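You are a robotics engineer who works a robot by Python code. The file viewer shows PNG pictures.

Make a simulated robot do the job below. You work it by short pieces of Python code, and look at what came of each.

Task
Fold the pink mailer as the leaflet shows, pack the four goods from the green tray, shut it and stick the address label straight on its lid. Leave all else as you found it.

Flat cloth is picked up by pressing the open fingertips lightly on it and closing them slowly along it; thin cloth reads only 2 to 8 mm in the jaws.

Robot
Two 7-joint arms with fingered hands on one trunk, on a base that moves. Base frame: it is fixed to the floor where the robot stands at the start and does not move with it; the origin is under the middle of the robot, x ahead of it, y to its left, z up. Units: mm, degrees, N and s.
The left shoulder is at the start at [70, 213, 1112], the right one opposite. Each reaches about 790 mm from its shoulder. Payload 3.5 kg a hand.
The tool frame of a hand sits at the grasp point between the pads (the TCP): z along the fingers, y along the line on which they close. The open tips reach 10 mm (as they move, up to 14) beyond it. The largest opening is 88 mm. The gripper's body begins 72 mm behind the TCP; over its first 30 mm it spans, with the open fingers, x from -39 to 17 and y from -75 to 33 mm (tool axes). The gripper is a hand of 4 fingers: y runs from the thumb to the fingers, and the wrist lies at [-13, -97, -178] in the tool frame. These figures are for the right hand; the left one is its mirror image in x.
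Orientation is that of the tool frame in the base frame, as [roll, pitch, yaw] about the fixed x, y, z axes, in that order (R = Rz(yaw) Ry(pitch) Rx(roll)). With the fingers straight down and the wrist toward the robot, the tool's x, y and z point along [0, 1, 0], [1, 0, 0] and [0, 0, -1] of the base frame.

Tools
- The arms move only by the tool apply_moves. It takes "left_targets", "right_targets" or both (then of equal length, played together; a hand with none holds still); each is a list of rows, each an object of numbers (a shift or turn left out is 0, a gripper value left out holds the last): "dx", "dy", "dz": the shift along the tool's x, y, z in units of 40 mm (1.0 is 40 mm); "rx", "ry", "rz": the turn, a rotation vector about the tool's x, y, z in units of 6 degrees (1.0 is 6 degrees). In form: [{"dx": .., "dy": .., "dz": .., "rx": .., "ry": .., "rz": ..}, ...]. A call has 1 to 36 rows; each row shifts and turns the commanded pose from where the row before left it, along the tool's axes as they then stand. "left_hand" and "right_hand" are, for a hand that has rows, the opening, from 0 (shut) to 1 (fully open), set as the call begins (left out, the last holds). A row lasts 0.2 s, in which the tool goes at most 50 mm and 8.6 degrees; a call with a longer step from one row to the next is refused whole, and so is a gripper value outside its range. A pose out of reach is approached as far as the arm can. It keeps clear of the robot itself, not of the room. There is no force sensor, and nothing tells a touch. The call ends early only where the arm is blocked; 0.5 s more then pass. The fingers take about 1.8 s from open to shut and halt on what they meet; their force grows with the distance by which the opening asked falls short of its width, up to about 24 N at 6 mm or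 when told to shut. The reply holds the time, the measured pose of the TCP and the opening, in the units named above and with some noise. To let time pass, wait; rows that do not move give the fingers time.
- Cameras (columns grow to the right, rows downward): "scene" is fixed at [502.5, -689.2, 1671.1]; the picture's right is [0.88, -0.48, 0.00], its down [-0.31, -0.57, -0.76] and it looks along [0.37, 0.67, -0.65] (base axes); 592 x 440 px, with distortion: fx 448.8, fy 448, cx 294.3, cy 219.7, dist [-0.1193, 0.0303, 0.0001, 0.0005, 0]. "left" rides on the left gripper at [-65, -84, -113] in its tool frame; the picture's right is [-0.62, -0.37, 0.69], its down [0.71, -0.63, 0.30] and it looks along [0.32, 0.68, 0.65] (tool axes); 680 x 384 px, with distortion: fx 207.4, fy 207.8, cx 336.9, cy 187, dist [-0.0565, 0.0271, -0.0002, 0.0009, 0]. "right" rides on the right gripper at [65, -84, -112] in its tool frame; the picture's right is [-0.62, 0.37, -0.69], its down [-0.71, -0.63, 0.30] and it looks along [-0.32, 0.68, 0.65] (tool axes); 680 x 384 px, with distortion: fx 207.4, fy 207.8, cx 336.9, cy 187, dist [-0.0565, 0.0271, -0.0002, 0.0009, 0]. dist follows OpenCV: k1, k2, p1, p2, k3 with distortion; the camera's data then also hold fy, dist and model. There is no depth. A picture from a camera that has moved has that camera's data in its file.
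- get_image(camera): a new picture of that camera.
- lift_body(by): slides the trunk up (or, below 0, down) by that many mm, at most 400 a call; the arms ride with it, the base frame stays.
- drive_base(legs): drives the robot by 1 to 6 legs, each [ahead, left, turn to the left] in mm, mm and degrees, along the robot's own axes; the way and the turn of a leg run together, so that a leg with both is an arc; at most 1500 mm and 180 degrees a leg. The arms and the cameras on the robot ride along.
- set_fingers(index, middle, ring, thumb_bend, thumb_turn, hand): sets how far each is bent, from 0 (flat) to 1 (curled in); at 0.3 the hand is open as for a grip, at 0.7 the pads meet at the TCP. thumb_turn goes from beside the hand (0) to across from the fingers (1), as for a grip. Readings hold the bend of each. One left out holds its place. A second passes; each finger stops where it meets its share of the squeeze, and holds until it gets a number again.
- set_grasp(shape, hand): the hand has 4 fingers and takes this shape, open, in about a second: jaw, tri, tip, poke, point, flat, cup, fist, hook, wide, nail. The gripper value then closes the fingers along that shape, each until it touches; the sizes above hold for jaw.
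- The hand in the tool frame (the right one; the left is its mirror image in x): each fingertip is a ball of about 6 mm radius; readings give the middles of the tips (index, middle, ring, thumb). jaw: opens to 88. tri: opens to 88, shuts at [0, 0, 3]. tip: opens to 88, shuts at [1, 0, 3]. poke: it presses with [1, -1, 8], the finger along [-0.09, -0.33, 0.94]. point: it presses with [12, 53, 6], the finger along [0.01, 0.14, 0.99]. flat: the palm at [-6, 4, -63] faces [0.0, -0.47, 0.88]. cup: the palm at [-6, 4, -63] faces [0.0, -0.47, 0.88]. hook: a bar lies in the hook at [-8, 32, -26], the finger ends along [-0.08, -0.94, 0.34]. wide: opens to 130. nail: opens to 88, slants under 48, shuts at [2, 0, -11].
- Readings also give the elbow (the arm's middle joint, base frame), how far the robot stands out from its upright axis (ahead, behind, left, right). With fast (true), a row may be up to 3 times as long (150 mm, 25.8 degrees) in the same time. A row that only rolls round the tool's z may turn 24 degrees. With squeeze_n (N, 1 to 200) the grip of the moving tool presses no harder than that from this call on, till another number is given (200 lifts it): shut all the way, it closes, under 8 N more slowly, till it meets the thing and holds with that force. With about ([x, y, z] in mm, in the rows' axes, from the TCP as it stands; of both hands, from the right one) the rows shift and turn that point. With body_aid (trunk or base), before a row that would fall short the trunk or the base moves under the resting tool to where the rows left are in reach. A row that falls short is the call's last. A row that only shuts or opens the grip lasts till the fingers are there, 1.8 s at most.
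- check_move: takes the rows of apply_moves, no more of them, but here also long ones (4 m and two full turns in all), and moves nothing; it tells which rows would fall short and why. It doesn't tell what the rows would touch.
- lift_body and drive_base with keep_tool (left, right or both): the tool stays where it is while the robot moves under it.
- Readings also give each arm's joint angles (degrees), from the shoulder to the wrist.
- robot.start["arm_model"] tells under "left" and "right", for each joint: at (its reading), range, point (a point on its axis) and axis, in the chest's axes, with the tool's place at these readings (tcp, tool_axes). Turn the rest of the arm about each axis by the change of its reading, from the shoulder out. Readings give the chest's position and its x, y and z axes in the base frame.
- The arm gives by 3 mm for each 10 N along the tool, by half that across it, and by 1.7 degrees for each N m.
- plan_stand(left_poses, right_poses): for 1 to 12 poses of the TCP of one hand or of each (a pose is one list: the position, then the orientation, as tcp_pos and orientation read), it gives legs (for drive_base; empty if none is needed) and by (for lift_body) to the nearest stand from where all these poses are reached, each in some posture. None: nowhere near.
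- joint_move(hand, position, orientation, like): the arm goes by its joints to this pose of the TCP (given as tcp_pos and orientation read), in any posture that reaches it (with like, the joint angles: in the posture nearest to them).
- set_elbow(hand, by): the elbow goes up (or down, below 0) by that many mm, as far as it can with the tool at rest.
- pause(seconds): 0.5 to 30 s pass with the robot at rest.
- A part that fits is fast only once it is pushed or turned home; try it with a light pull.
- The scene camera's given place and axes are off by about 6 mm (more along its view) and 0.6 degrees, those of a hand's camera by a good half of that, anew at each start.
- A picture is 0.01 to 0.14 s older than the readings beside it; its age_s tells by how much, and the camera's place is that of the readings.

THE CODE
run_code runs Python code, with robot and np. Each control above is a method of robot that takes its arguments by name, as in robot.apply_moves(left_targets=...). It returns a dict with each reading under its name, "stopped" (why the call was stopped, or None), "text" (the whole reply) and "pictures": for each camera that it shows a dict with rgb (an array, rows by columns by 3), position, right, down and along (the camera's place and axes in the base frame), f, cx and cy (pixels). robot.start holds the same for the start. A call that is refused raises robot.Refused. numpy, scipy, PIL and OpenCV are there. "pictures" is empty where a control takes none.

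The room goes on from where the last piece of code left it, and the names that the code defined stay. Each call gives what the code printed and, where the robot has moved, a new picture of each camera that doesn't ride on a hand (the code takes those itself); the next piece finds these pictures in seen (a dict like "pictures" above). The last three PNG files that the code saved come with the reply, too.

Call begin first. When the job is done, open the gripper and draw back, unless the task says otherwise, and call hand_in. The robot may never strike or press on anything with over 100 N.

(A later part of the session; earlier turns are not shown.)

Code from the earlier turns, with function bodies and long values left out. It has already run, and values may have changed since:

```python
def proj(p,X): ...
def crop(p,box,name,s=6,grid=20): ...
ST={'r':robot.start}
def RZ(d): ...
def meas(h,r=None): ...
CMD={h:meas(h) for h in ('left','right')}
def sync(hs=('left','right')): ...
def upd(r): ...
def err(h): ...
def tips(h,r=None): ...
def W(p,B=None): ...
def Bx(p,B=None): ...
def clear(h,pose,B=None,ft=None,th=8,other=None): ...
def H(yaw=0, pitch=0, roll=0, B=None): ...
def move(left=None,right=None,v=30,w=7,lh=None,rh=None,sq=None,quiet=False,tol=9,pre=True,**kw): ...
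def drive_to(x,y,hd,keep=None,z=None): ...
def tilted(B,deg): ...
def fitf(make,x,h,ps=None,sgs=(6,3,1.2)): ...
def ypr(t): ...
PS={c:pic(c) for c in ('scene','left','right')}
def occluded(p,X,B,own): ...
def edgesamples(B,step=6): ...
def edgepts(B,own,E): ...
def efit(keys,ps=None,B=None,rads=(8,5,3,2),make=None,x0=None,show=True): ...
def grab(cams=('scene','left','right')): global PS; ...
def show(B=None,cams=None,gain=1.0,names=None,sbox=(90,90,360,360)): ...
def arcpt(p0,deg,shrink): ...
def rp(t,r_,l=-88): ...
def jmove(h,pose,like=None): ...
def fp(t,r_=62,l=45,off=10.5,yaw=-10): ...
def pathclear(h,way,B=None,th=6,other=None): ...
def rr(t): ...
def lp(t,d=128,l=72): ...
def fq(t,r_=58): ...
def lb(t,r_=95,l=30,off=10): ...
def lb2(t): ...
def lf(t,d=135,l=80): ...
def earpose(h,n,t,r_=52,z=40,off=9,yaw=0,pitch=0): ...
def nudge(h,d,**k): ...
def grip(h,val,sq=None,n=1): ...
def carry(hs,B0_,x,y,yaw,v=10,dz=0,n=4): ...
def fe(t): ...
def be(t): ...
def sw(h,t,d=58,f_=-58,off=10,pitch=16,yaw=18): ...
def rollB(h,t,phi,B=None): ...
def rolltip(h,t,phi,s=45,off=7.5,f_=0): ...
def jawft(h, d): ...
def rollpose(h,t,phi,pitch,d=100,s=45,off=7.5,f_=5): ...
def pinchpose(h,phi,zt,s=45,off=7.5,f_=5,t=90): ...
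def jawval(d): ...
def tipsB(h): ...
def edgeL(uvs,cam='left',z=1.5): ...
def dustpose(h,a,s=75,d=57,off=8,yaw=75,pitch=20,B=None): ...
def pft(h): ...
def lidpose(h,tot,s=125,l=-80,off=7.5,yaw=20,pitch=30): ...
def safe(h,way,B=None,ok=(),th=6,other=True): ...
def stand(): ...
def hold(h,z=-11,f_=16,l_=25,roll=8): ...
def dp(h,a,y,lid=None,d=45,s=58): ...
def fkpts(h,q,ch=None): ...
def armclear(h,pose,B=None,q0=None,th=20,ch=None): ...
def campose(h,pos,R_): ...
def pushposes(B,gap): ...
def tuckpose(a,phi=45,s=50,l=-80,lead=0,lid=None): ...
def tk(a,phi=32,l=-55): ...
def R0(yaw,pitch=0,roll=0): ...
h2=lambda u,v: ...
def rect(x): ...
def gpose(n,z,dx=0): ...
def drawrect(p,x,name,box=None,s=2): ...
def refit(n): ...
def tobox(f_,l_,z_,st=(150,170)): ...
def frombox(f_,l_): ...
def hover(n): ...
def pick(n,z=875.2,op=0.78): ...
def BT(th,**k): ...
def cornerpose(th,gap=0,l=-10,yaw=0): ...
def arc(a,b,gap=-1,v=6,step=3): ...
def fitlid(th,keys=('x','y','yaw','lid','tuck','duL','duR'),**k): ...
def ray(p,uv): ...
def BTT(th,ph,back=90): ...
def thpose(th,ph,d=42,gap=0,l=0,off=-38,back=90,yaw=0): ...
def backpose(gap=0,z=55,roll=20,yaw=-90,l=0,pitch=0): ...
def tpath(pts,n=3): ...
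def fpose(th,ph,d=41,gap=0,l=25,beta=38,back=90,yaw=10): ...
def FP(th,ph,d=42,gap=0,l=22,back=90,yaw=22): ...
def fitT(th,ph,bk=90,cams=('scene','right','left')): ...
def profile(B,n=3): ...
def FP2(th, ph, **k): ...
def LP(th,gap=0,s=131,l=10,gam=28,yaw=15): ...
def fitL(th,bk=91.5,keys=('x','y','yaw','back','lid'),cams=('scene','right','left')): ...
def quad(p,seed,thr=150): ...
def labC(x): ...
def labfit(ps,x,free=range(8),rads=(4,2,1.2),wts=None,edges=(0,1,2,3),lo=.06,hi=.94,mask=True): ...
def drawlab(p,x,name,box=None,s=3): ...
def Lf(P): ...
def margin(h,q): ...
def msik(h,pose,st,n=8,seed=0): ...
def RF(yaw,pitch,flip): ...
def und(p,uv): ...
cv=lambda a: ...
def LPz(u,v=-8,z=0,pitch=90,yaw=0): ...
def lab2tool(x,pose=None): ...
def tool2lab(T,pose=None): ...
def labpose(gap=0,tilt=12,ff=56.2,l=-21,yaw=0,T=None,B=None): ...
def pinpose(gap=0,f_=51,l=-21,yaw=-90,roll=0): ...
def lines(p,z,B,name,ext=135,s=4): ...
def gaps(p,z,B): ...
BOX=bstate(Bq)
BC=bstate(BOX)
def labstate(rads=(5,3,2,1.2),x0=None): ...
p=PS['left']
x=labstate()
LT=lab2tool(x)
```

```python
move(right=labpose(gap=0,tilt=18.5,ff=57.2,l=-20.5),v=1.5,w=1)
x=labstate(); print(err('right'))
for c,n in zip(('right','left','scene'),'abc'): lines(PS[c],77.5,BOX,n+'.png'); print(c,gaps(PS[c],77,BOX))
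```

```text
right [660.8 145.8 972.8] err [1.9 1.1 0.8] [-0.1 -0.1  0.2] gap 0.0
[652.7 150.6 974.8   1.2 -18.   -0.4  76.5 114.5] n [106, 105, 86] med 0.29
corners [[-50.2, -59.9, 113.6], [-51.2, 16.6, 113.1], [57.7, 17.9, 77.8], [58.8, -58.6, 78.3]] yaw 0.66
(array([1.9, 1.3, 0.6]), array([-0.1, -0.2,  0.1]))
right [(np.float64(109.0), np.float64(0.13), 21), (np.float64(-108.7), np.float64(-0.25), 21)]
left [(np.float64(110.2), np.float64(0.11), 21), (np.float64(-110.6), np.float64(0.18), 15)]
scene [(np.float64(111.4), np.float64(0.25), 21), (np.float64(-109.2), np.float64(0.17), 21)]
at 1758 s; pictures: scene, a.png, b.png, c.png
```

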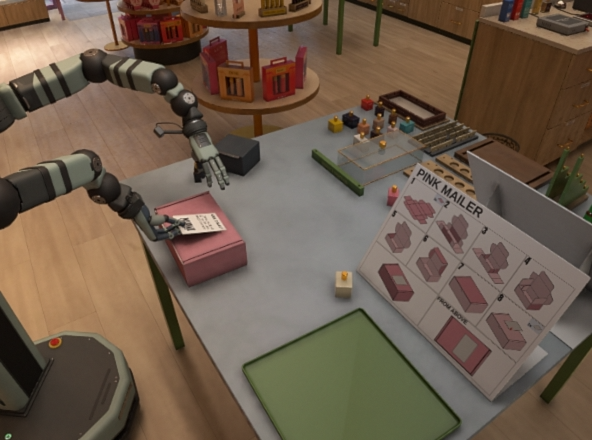

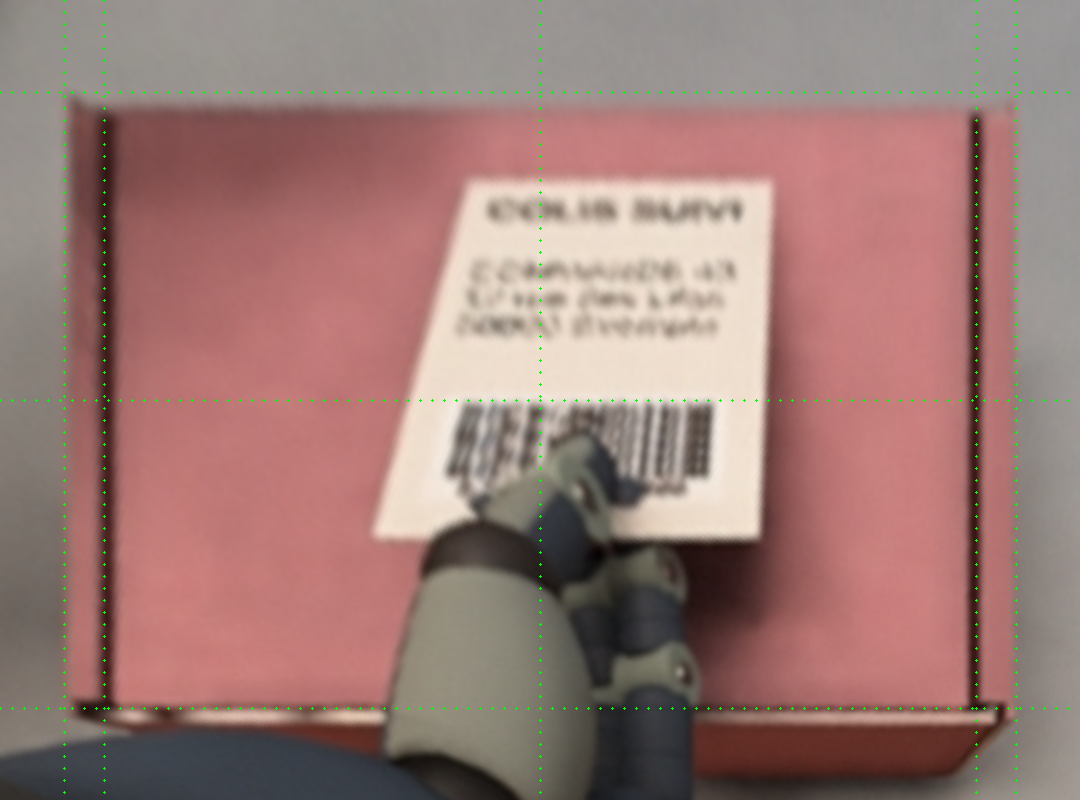

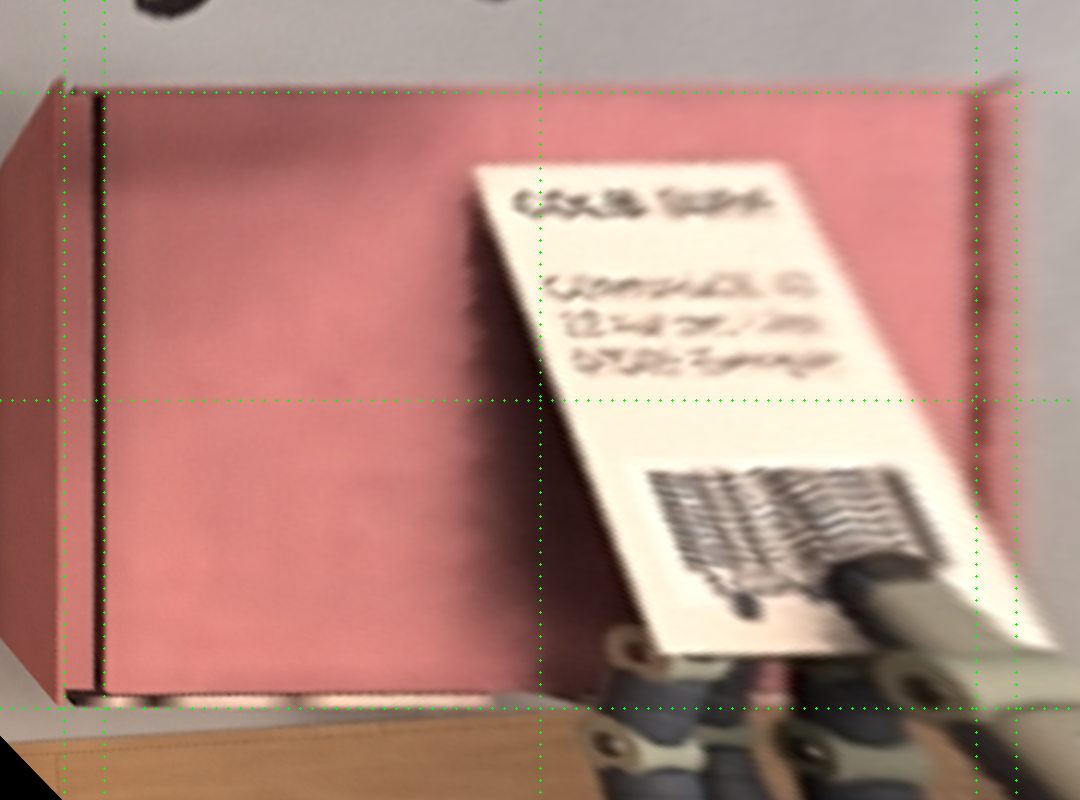

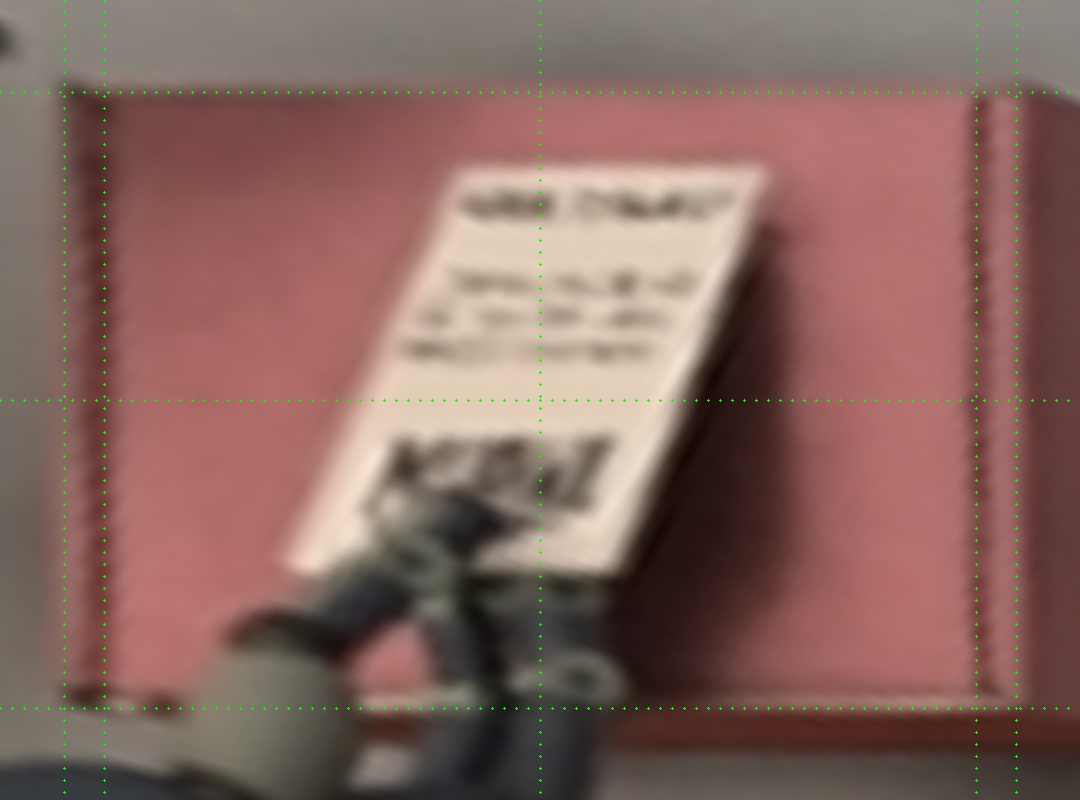

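```python
def pin(z,f_=53,l=-20.5):
    R_=H(-84,1.7); ft=np.array(ST['r']['left_fingertips']); c=(ft[0]+ft[3])/2
    return (W([f_,l,z])-R_@c,R_)
way=[pin(125),pin(97)]
print(safe('left',way,BC,ok=('lid',),th=5)); move(left=way[0],v=10); sync(['left']); move(left=way[1],v=5)
upd(robot.pause(seconds=0.5)); grab(); print(tipsB('left'))
crop(PS['right'],(200,140,400,320),'a.png',5); crop(PS['left'],(280,100,520,320),'b.png',4); crop(PS['scene'],(150,180,250,260),'c.png',10)
for c in PS: print(c,[proj(PS[c],t).round(1) for t in tips('left')[::3]])
```

```text
{}
left [758.6 153.3 990.1] err [-0.5  0.6  0.3] [ 0.  -0.2 -0.1] gap 36.3
left [759.5 152.9 962.8] err [0.4 0.2 1. ] [-0.1 -0.1 -0.2] gap 36.3
[array([ 53.5, -45.5,  98.2]), array([ 73. , -94.1, 109.3]), array([ 87.7, -87.9, 114.6]), array([53.6,  4.8, 98.1])]
scene [array([221.7, 221. ]), array([214.2, 209.9])]
left [array([335.6, 202. ]), array([357.3, 258.3])]
right [array([247.2, 238.2]), array([276.7, 275.4])]
at 1763 s; pictures: scene, a.png, b.png, c.png
```

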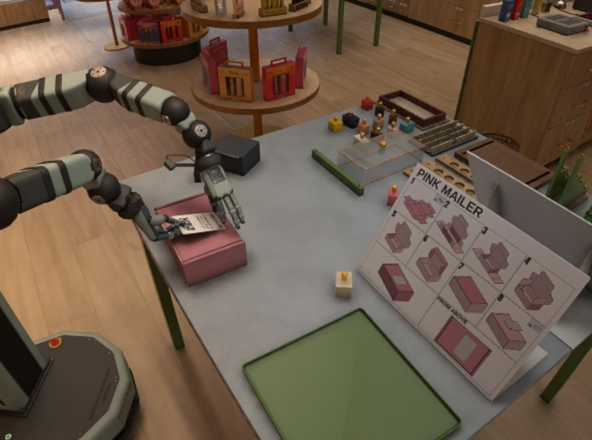

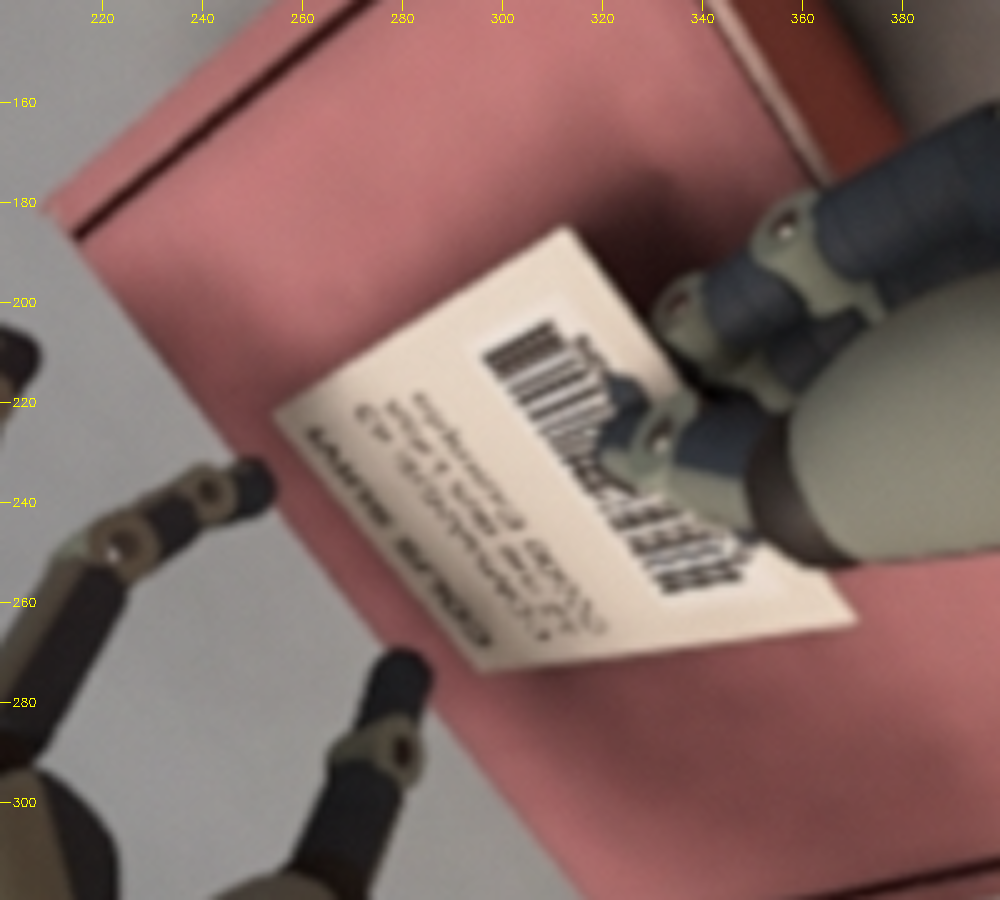

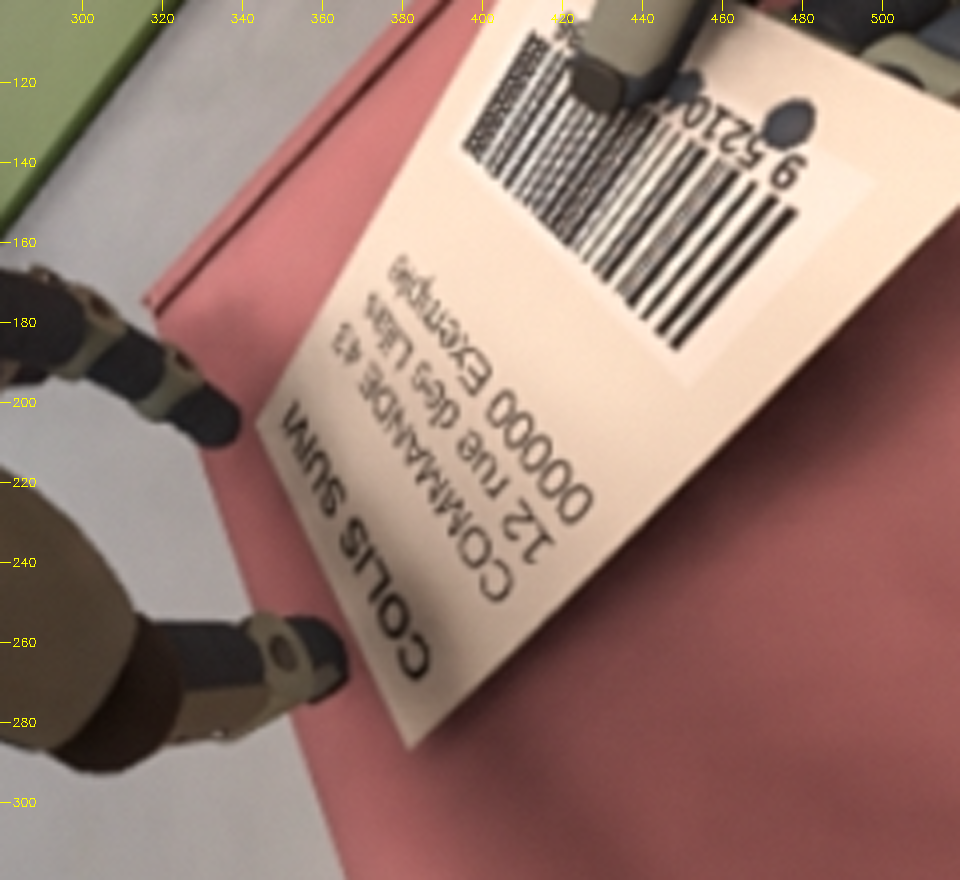

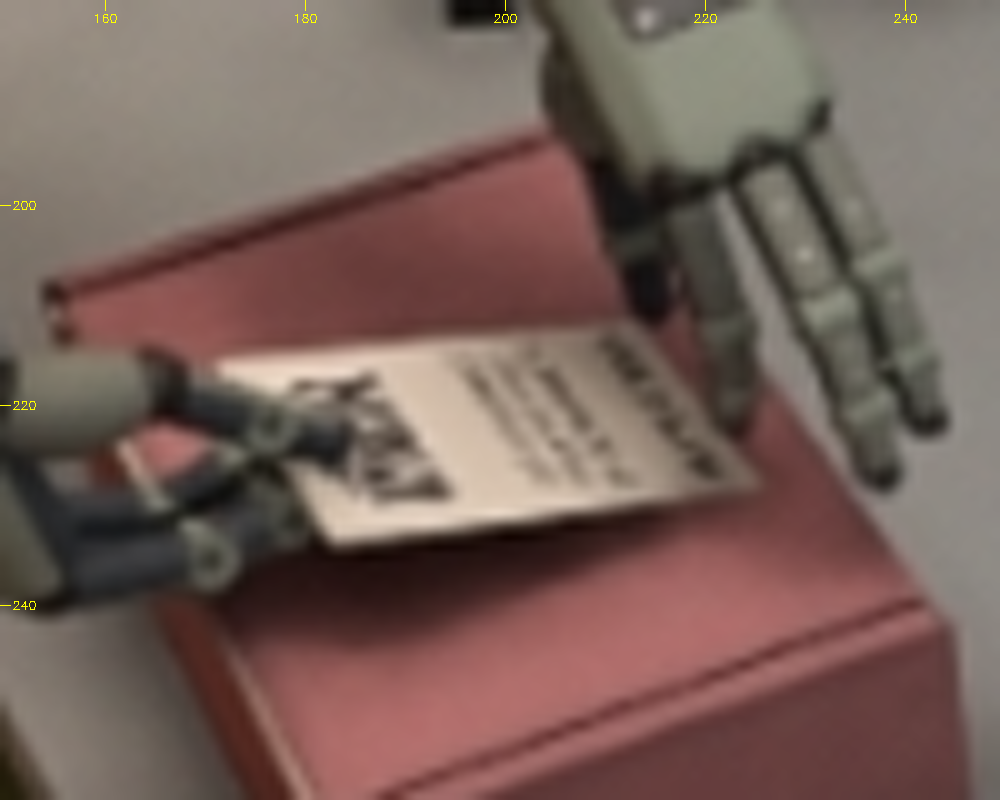

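```python
b0=np.array(ST['r']['left_fingertips']); P0=pin(83,f_=52)
move(left=P0,v=2)
upd(robot.pause(seconds=0.5)); grab(); print(tipsB('left'),ST['r']['left_bend'],(np.array(ST['r']['left_fingertips'])-b0).round(1),err('left'))
crop(PS['right'],(200,140,400,320),'a.png',5); crop(PS['left'],(280,100,520,320),'b.png',4); lines(PS['scene'],77.5,BOX,'c.png')
x=labfit(list(PS.values()),x,free=range(6),rads=(3,2,1.2),edges=(0,1,3)); print(Bx(labC(x)).round(1))
```

```text
left [759.5 152.5 953. ] err [ 1.4 -0.2  5.2] [-0.1 -0.2 -0.2] gap 36.5
[array([ 53.4, -45.9,  88.2]), array([ 72.7, -94.6,  99.3]), array([ 87.5, -88.4, 104.6]), array([54. ,  5.2, 87. ])] [0.52, 0.12, 0.12, 0.6, 0.99] [[ 0.   0.   0. ]
 [ 0.   0.   0. ]
 [ 0.   0.   0. ]
 [ 0.5 -0.8  1.2]] (array([ 1.5, -0.2,  5.2]), array([ 0. , -0.3, -0.3]))
[651.9 150.1 974.2   3.9 -17.2   0.2  76.5 114.5] n [59, 66, 61] med 0.18
[[-49.2 -60.3 112.6]
 [-53.7  16.1 112.9]
 [ 55.5  22.6  79. ]
 [ 60.  -53.8  78.7]]
at 1765 s; pictures: scene, a.png, b.png, c.png
```

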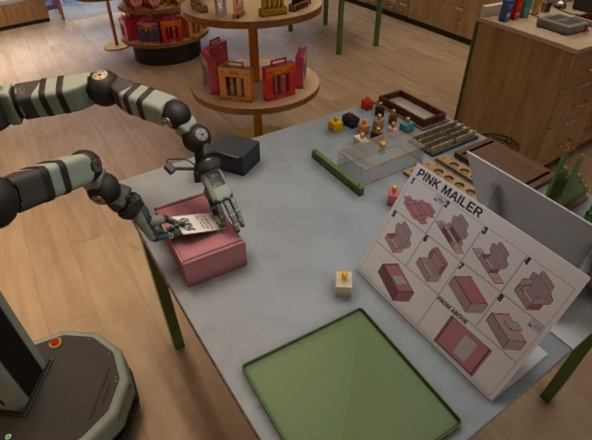

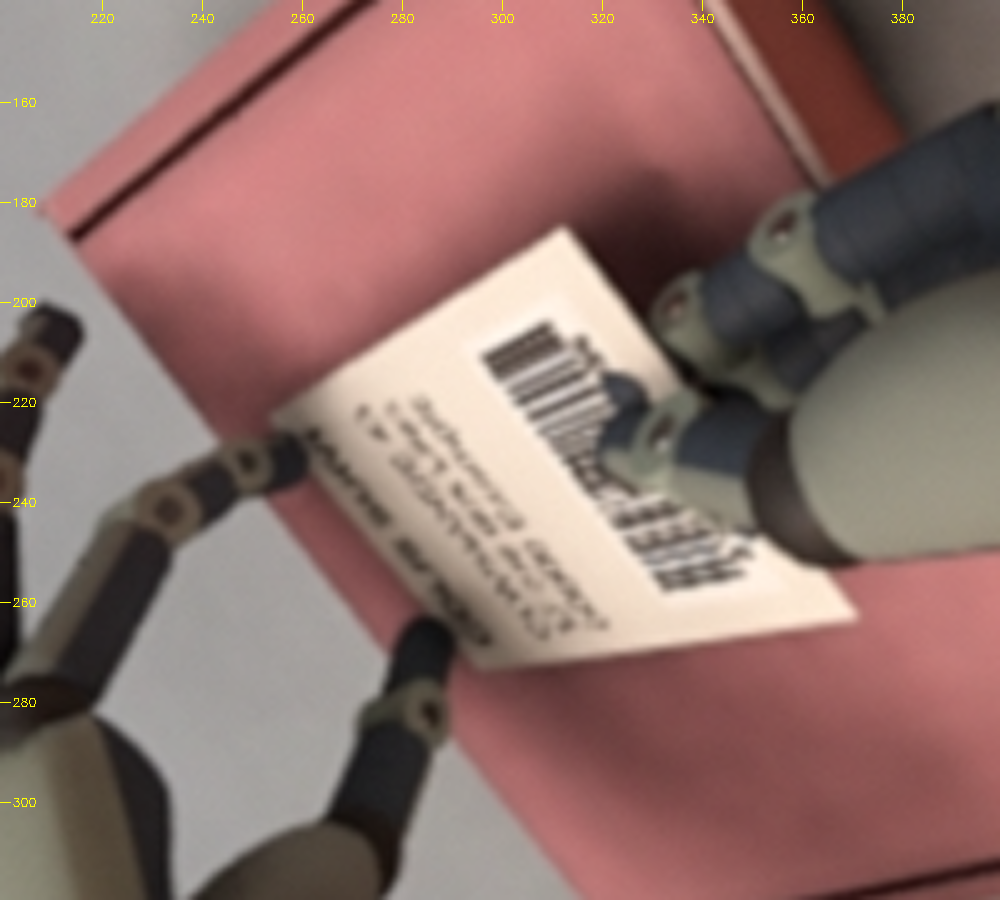

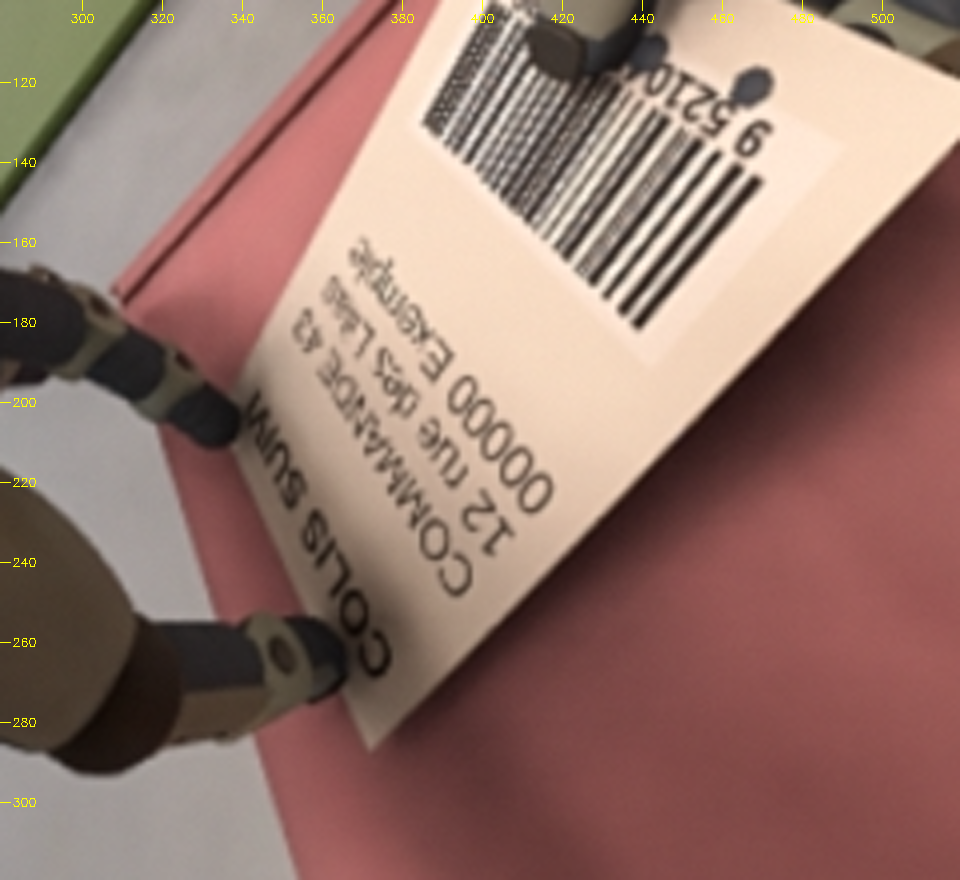

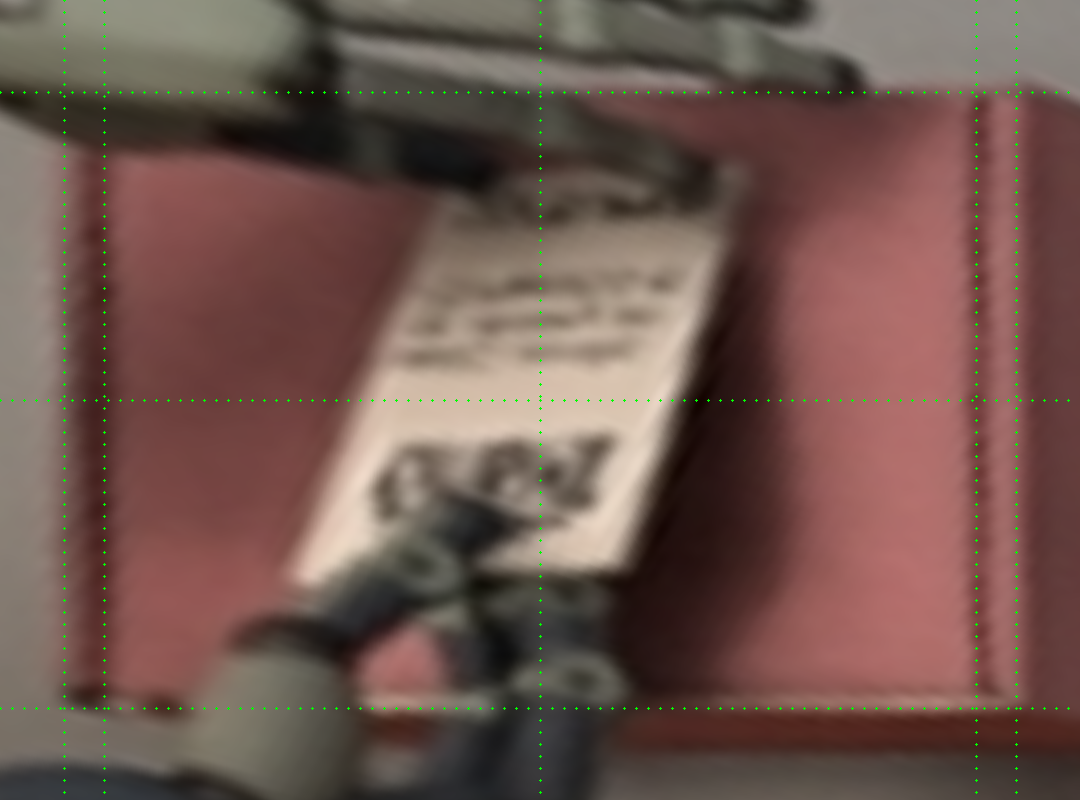

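```python
for c,n in zip(('right','left'),'ab'): lines(PS[c],78,BOX,n+'.png'); print(c,gaps(PS[c],77,BOX))
print(err('right'),Bx(meas('right')[0]).round(1),ST['r']['right_fingertips'],stand())
print(tool2lab(LT).round(1))
```

```text
right [(np.float64(109.9), np.float64(0.06), 21), (np.float64(-108.4), np.float64(-0.19), 21)]
left [(np.float64(-110.6), np.float64(0.13), 21)]
(array([ 0.1,  1.6, -0.9]), array([ 0. , -0.2,  0.1])) [-44.4 -26.  109.6] [[6.0, 4.1, 2.8], [-9.3, 3.4, 2.7], [-22.5, -0.3, -1.5], [0.1, -4.7, 2.4]] (133.3, 395.3, -32.2, 1203.1)
[652.1 153.3 974.2   0.6 -18.3   0.1  76.5 114.5]
at 1765 s; pictures: a.png, b.png
```

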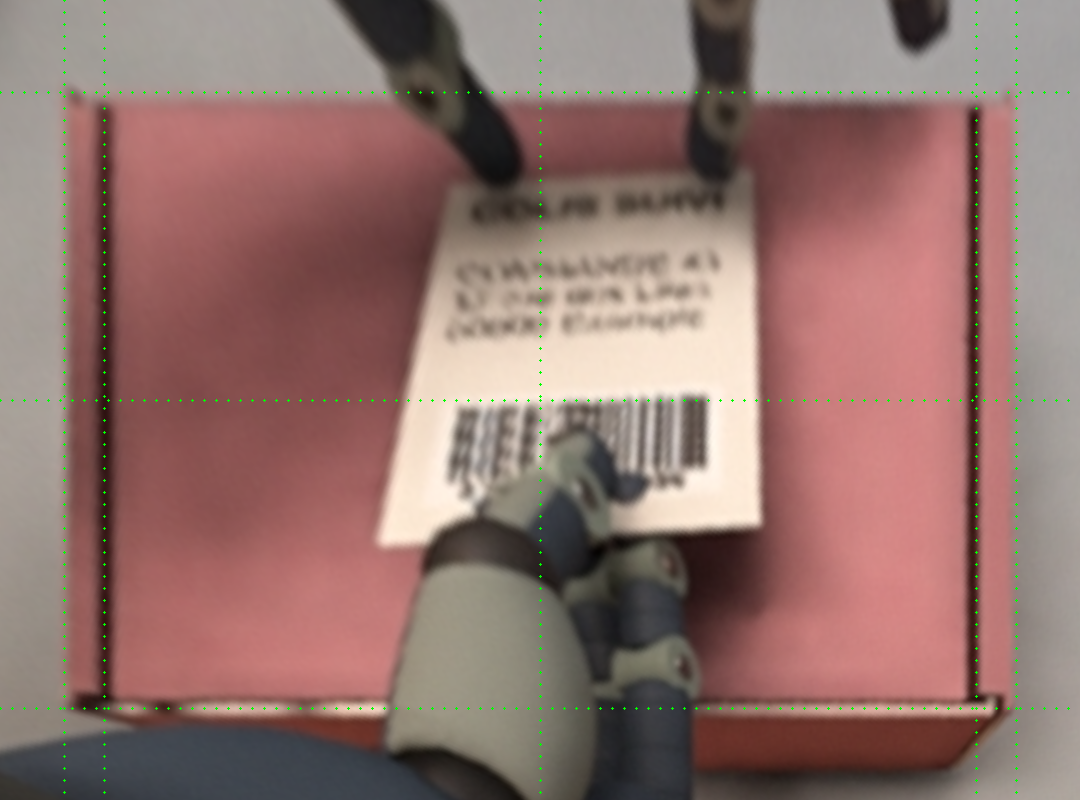

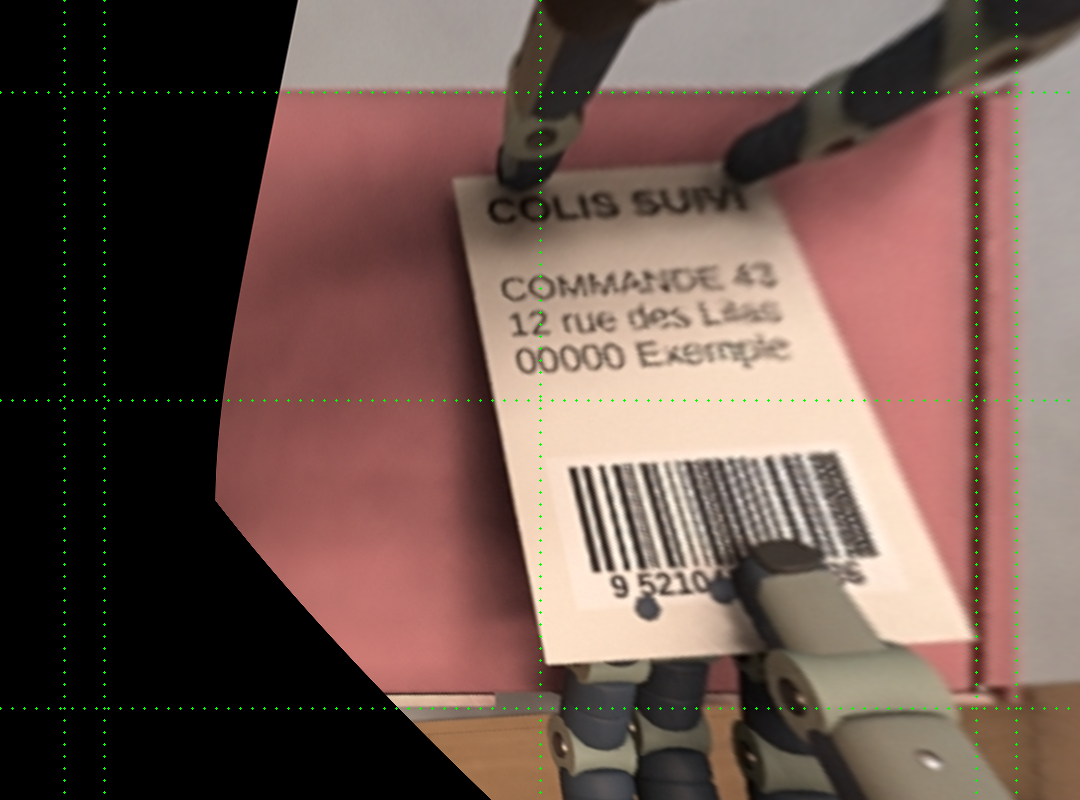

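```python
nudge('left',[0,0,8],v=4)
def turn(dy,dl=0,df=0,dz=0):
    p,R_=CMD['right']; move(right=(p+RZ(BOX['yaw'])@[df,dl,dz],RZ(dy)@R_),v=1.5,w=1.2)
def quick(x):
    grab(); y=labfit(list(PS.values()),x,free=range(6),rads=(6,4,2,1.2)); C=Bx(labC(y)); print(C.round(1).tolist(),'edge yaw',round(np.degrees(np.arctan2(-(C[2,0]-C[3,0]),C[2,1]-C[3,1])),2)); return y
x=quick(x)
turn(-(x[3]-BOX['yaw']),dl=0.8); x[3]=BOX['yaw']; upd(robot.pause(seconds=0.5)); x=quick(x)
for c,n in zip(('right','left'),'ab'): lines(PS[c],78,BOX,n+'.png')
```

```text
left [759.9 154.1 958.3] err [1.8 1.4 2.5] [-0.1 -0.  -0.1] gap 36.8
[651.5 150.2 974.2   3.5 -16.8  -1.8  76.5 114.5] n [55, 66, 56] med 0.21
[[-49.6, -60.2, 113.8], [-54.3, 16.1, 111.5], [55.2, 21.9, 78.5], [59.9, -54.4, 80.8]] edge yaw 3.53
right [659.9 144.7 971.8] err [ 1.  -0.8 -0.2] [-0.3 -0.2  0. ] gap 0.0
[651.6 152.4 974.5   0.7 -17.4  -1.   76.5 114.5] n [57, 66, 60] med 0.21
[[-51.3, -58.0, 113.7], [-52.1, 18.5, 112.4], [57.2, 19.0, 78.2], [57.9, -57.5, 79.5]] edge yaw 0.55
at 1768 s; pictures: scene, a.png, b.png
```

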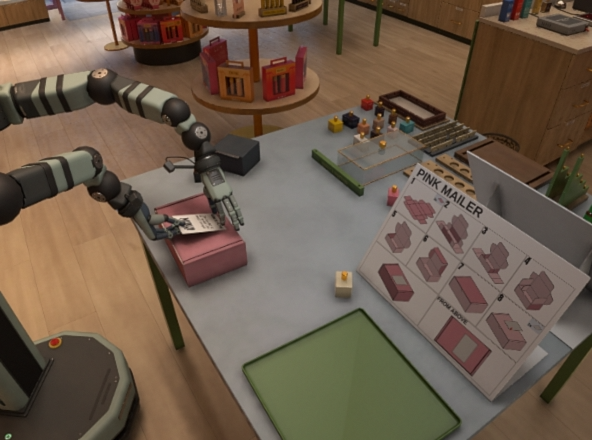

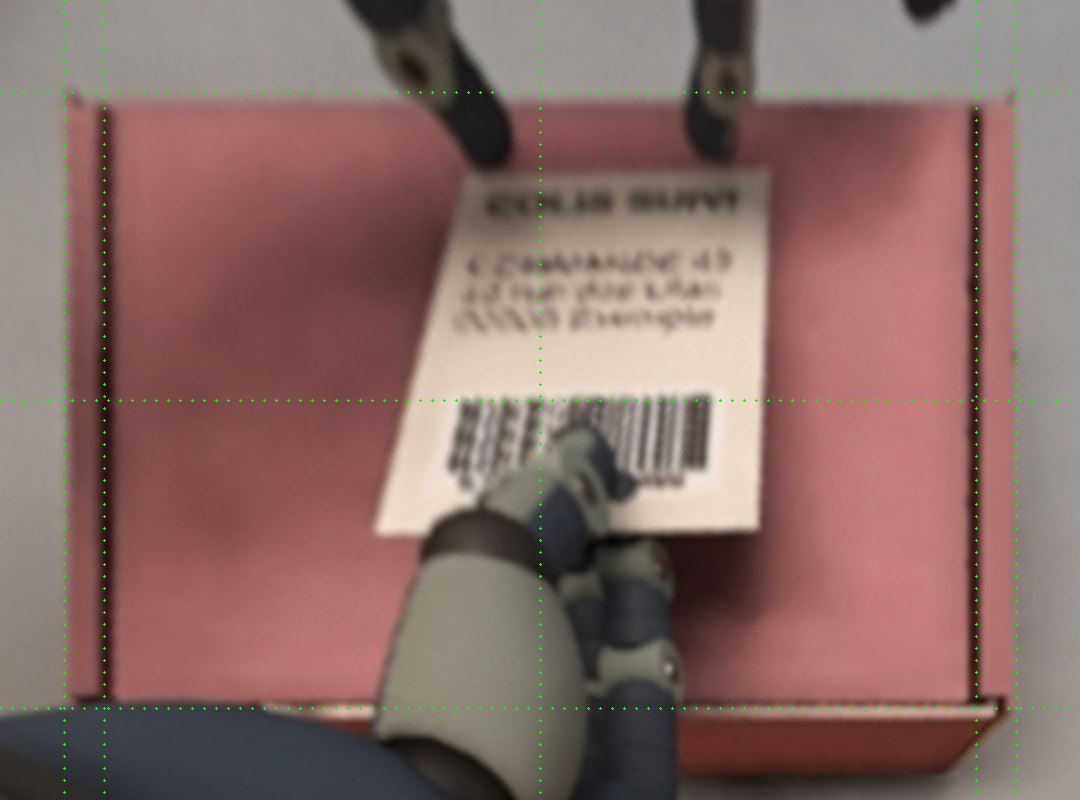

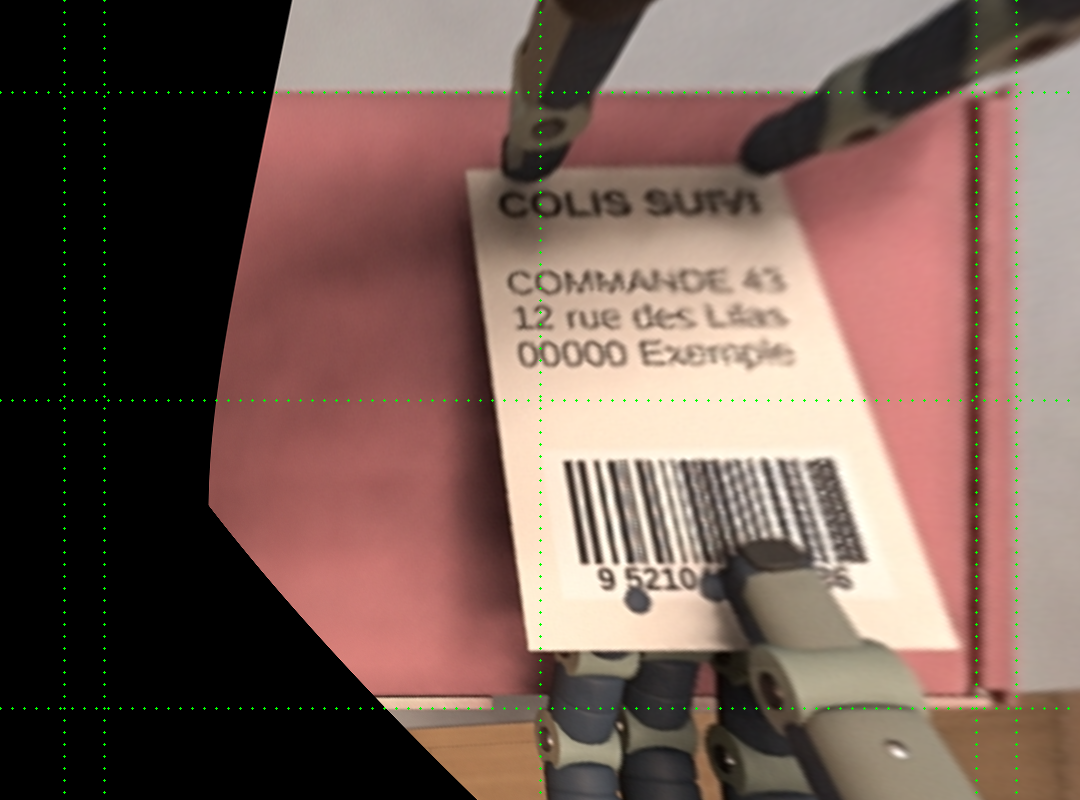

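```python
nudge('left',RZ(BOX['yaw'])@[-2.5,0,-6.5],v=4)
upd(robot.pause(seconds=0.5)); x=quick(x); print(tipsB('left')[::3],err('left'))
for c,n in zip(('right','left'),'ab'): lines(PS[c],78,BOX,n+'.png')
```

```text
left [756.  154.1 953.2] err [0.4 1.4 3.9] [-0.2 -0.1 -0.1] gap 36.4
[652.1 151.6 975.8   0.5 -17.8  -0.8  76.5 114.5] n [58, 60, 46] med 0.18
[[-51.0, -58.8, 114.8], [-51.4, 17.7, 113.8], [57.6, 17.8, 78.9], [58.0, -58.7, 79.9]] edge yaw 0.3
[array([ 50. , -44.2,  88.3]), array([51.5,  7.4, 87.3])] (array([0.5, 1.4, 3.7]), array([-0.1, -0.1, -0.1]))
at 1769 s; pictures: scene, a.png, b.png
```

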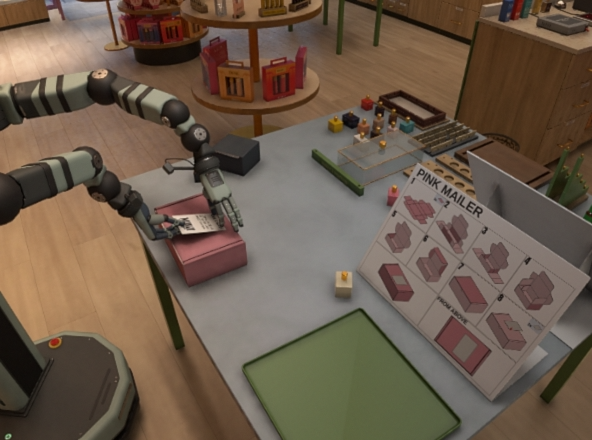

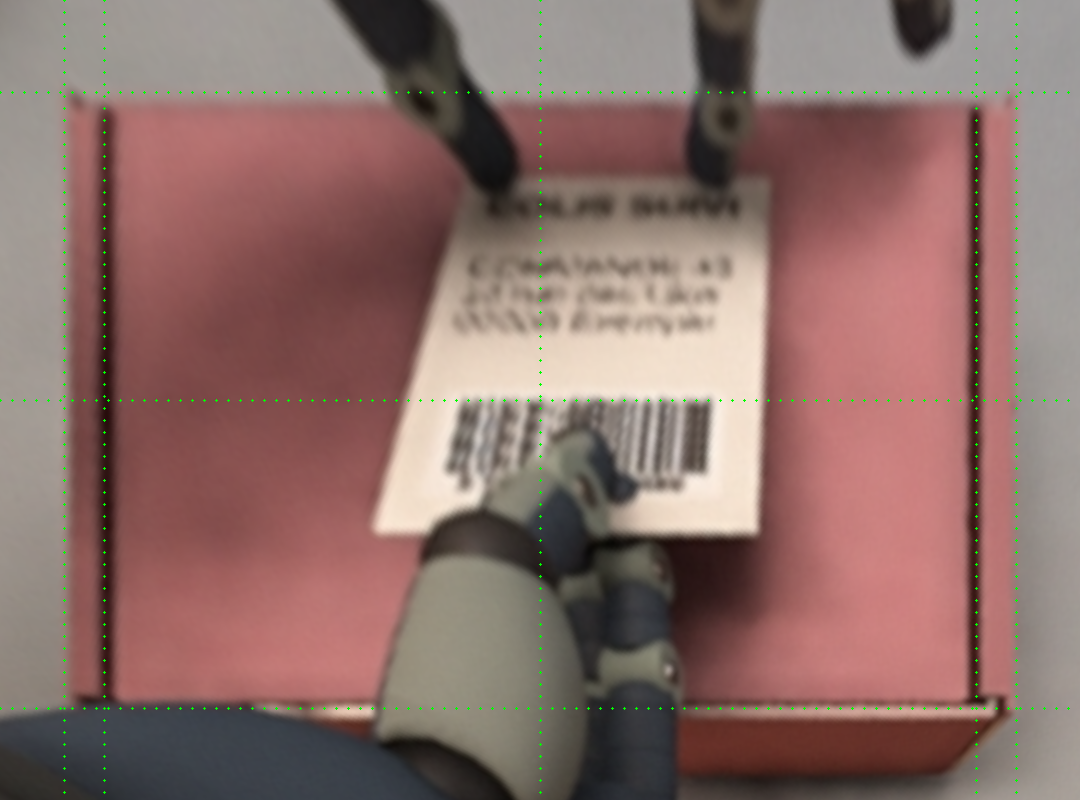

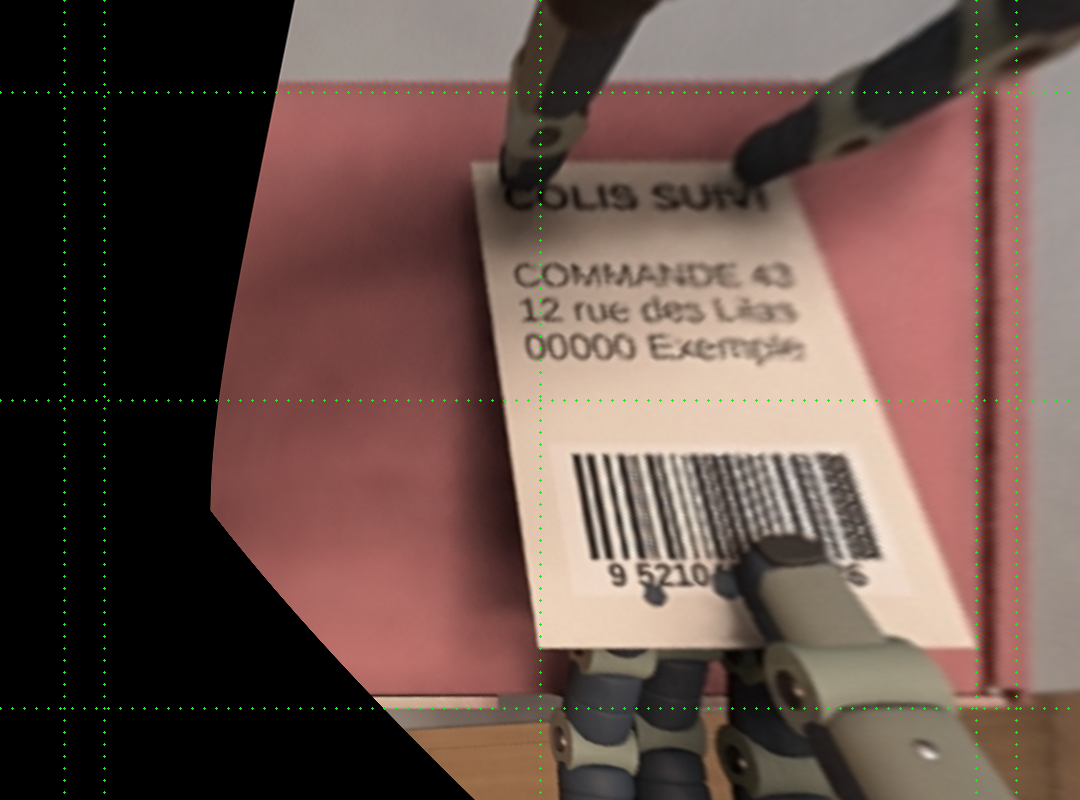

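```python
nudge('left',[0,0,-1],v=2)
grip('right',0.11,sq=200,n=4)
upd(robot.pause(seconds=0.5)); x=quick(x); print(tipsB('right'),err('right'),err('left'))
for c,n in zip(('right','left'),'ab'): lines(PS[c],78,BOX,n+'.png')
```

```text
left [756.  153.7 953. ] err [0.4 1.  4.7] [-0.1 -0.3 -0.2] gap 36.8
right gap 11.4 [[4.8, 11.7, 3.4], [-9.9, 11.2, 2.7], [-22.9, 12.2, -0.8], [0.3, -11.2, 2.4]]
[650.9 151.7 968.7   1.2 -15.1  -0.5  76.5 114.5] n [52, 62, 46] med 0.2
[[-51.9, -58.7, 107.6], [-53.0, 17.8, 106.9], [57.5, 19.0, 76.9], [58.6, -57.5, 77.6]] edge yaw 0.8
[array([-43.8, -34.6, 100.9]), array([-44.8, -20.3,  97.4]), array([-48.3,  -7.5,  94.9]), array([-38.3, -26. , 120.5])] (array([ 0.5, -0.9,  0.2]), array([-0.3, -0.1,  0.1])) (array([-0.3,  1. ,  4.4]), array([-0.1, -0.4, -0.2]))
at 1772 s; pictures: scene, a.png, b.png
```

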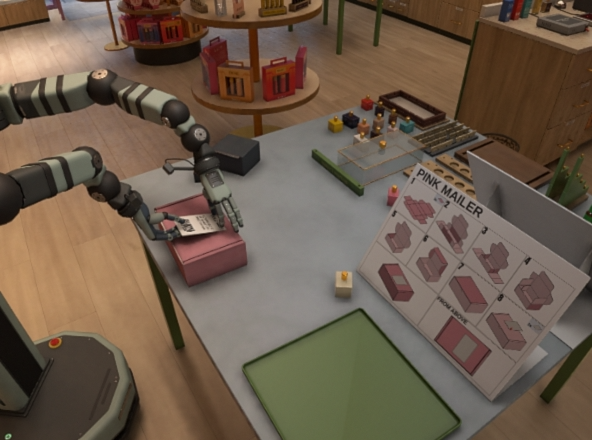

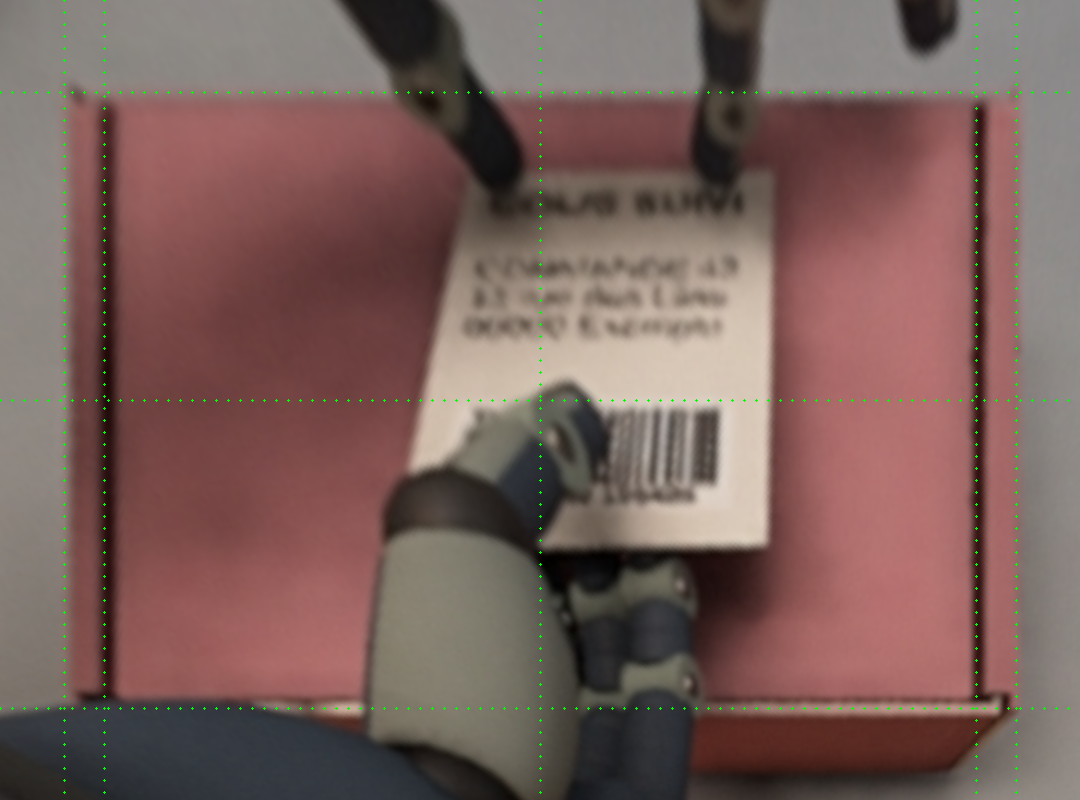

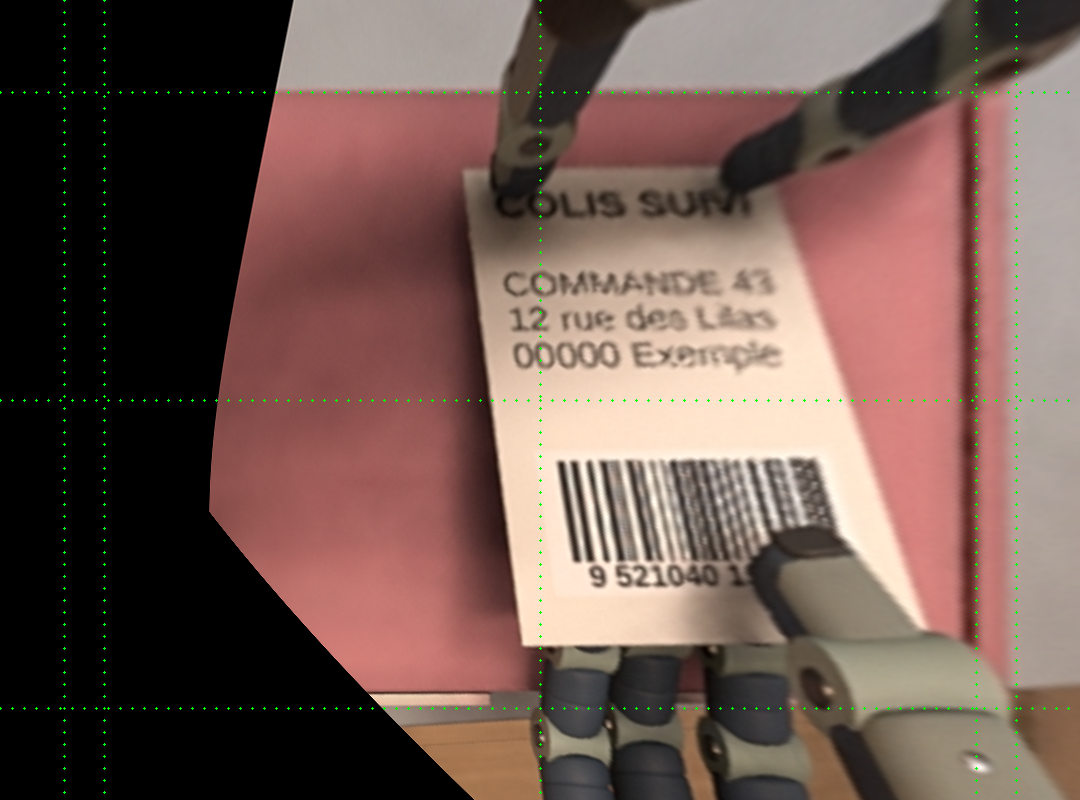

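```python
import inspect
print(x)
print(tipsB('left') if True else '')
print(tipsB('right'))
grab()
from PIL import Image
for c,n in zip(['left','right','scene'],['a.png','b.png','c.png']):
    im=Image.fromarray(PS[c]['rgb']); im=im.resize((im.width*2,im.height*2),Image.LANCZOS); im.save(n)
```

```text
[650.9 151.7 968.7   1.2 -15.1  -0.5  76.5 114.5]
[array([ 49.1, -44.6,  87.9]), array([ 68.6, -93.3,  99.1]), array([ 83.3, -87.1, 104.5]), array([50.7,  7. , 87. ])]
[array([-43.8, -34.6, 100.9]), array([-44.8, -20.3,  97.4]), array([-48.3,  -7.5,  94.9]), array([-38.3, -26. , 120.5])]
at 1772 s; pictures: a.png, b.png, c.png
```

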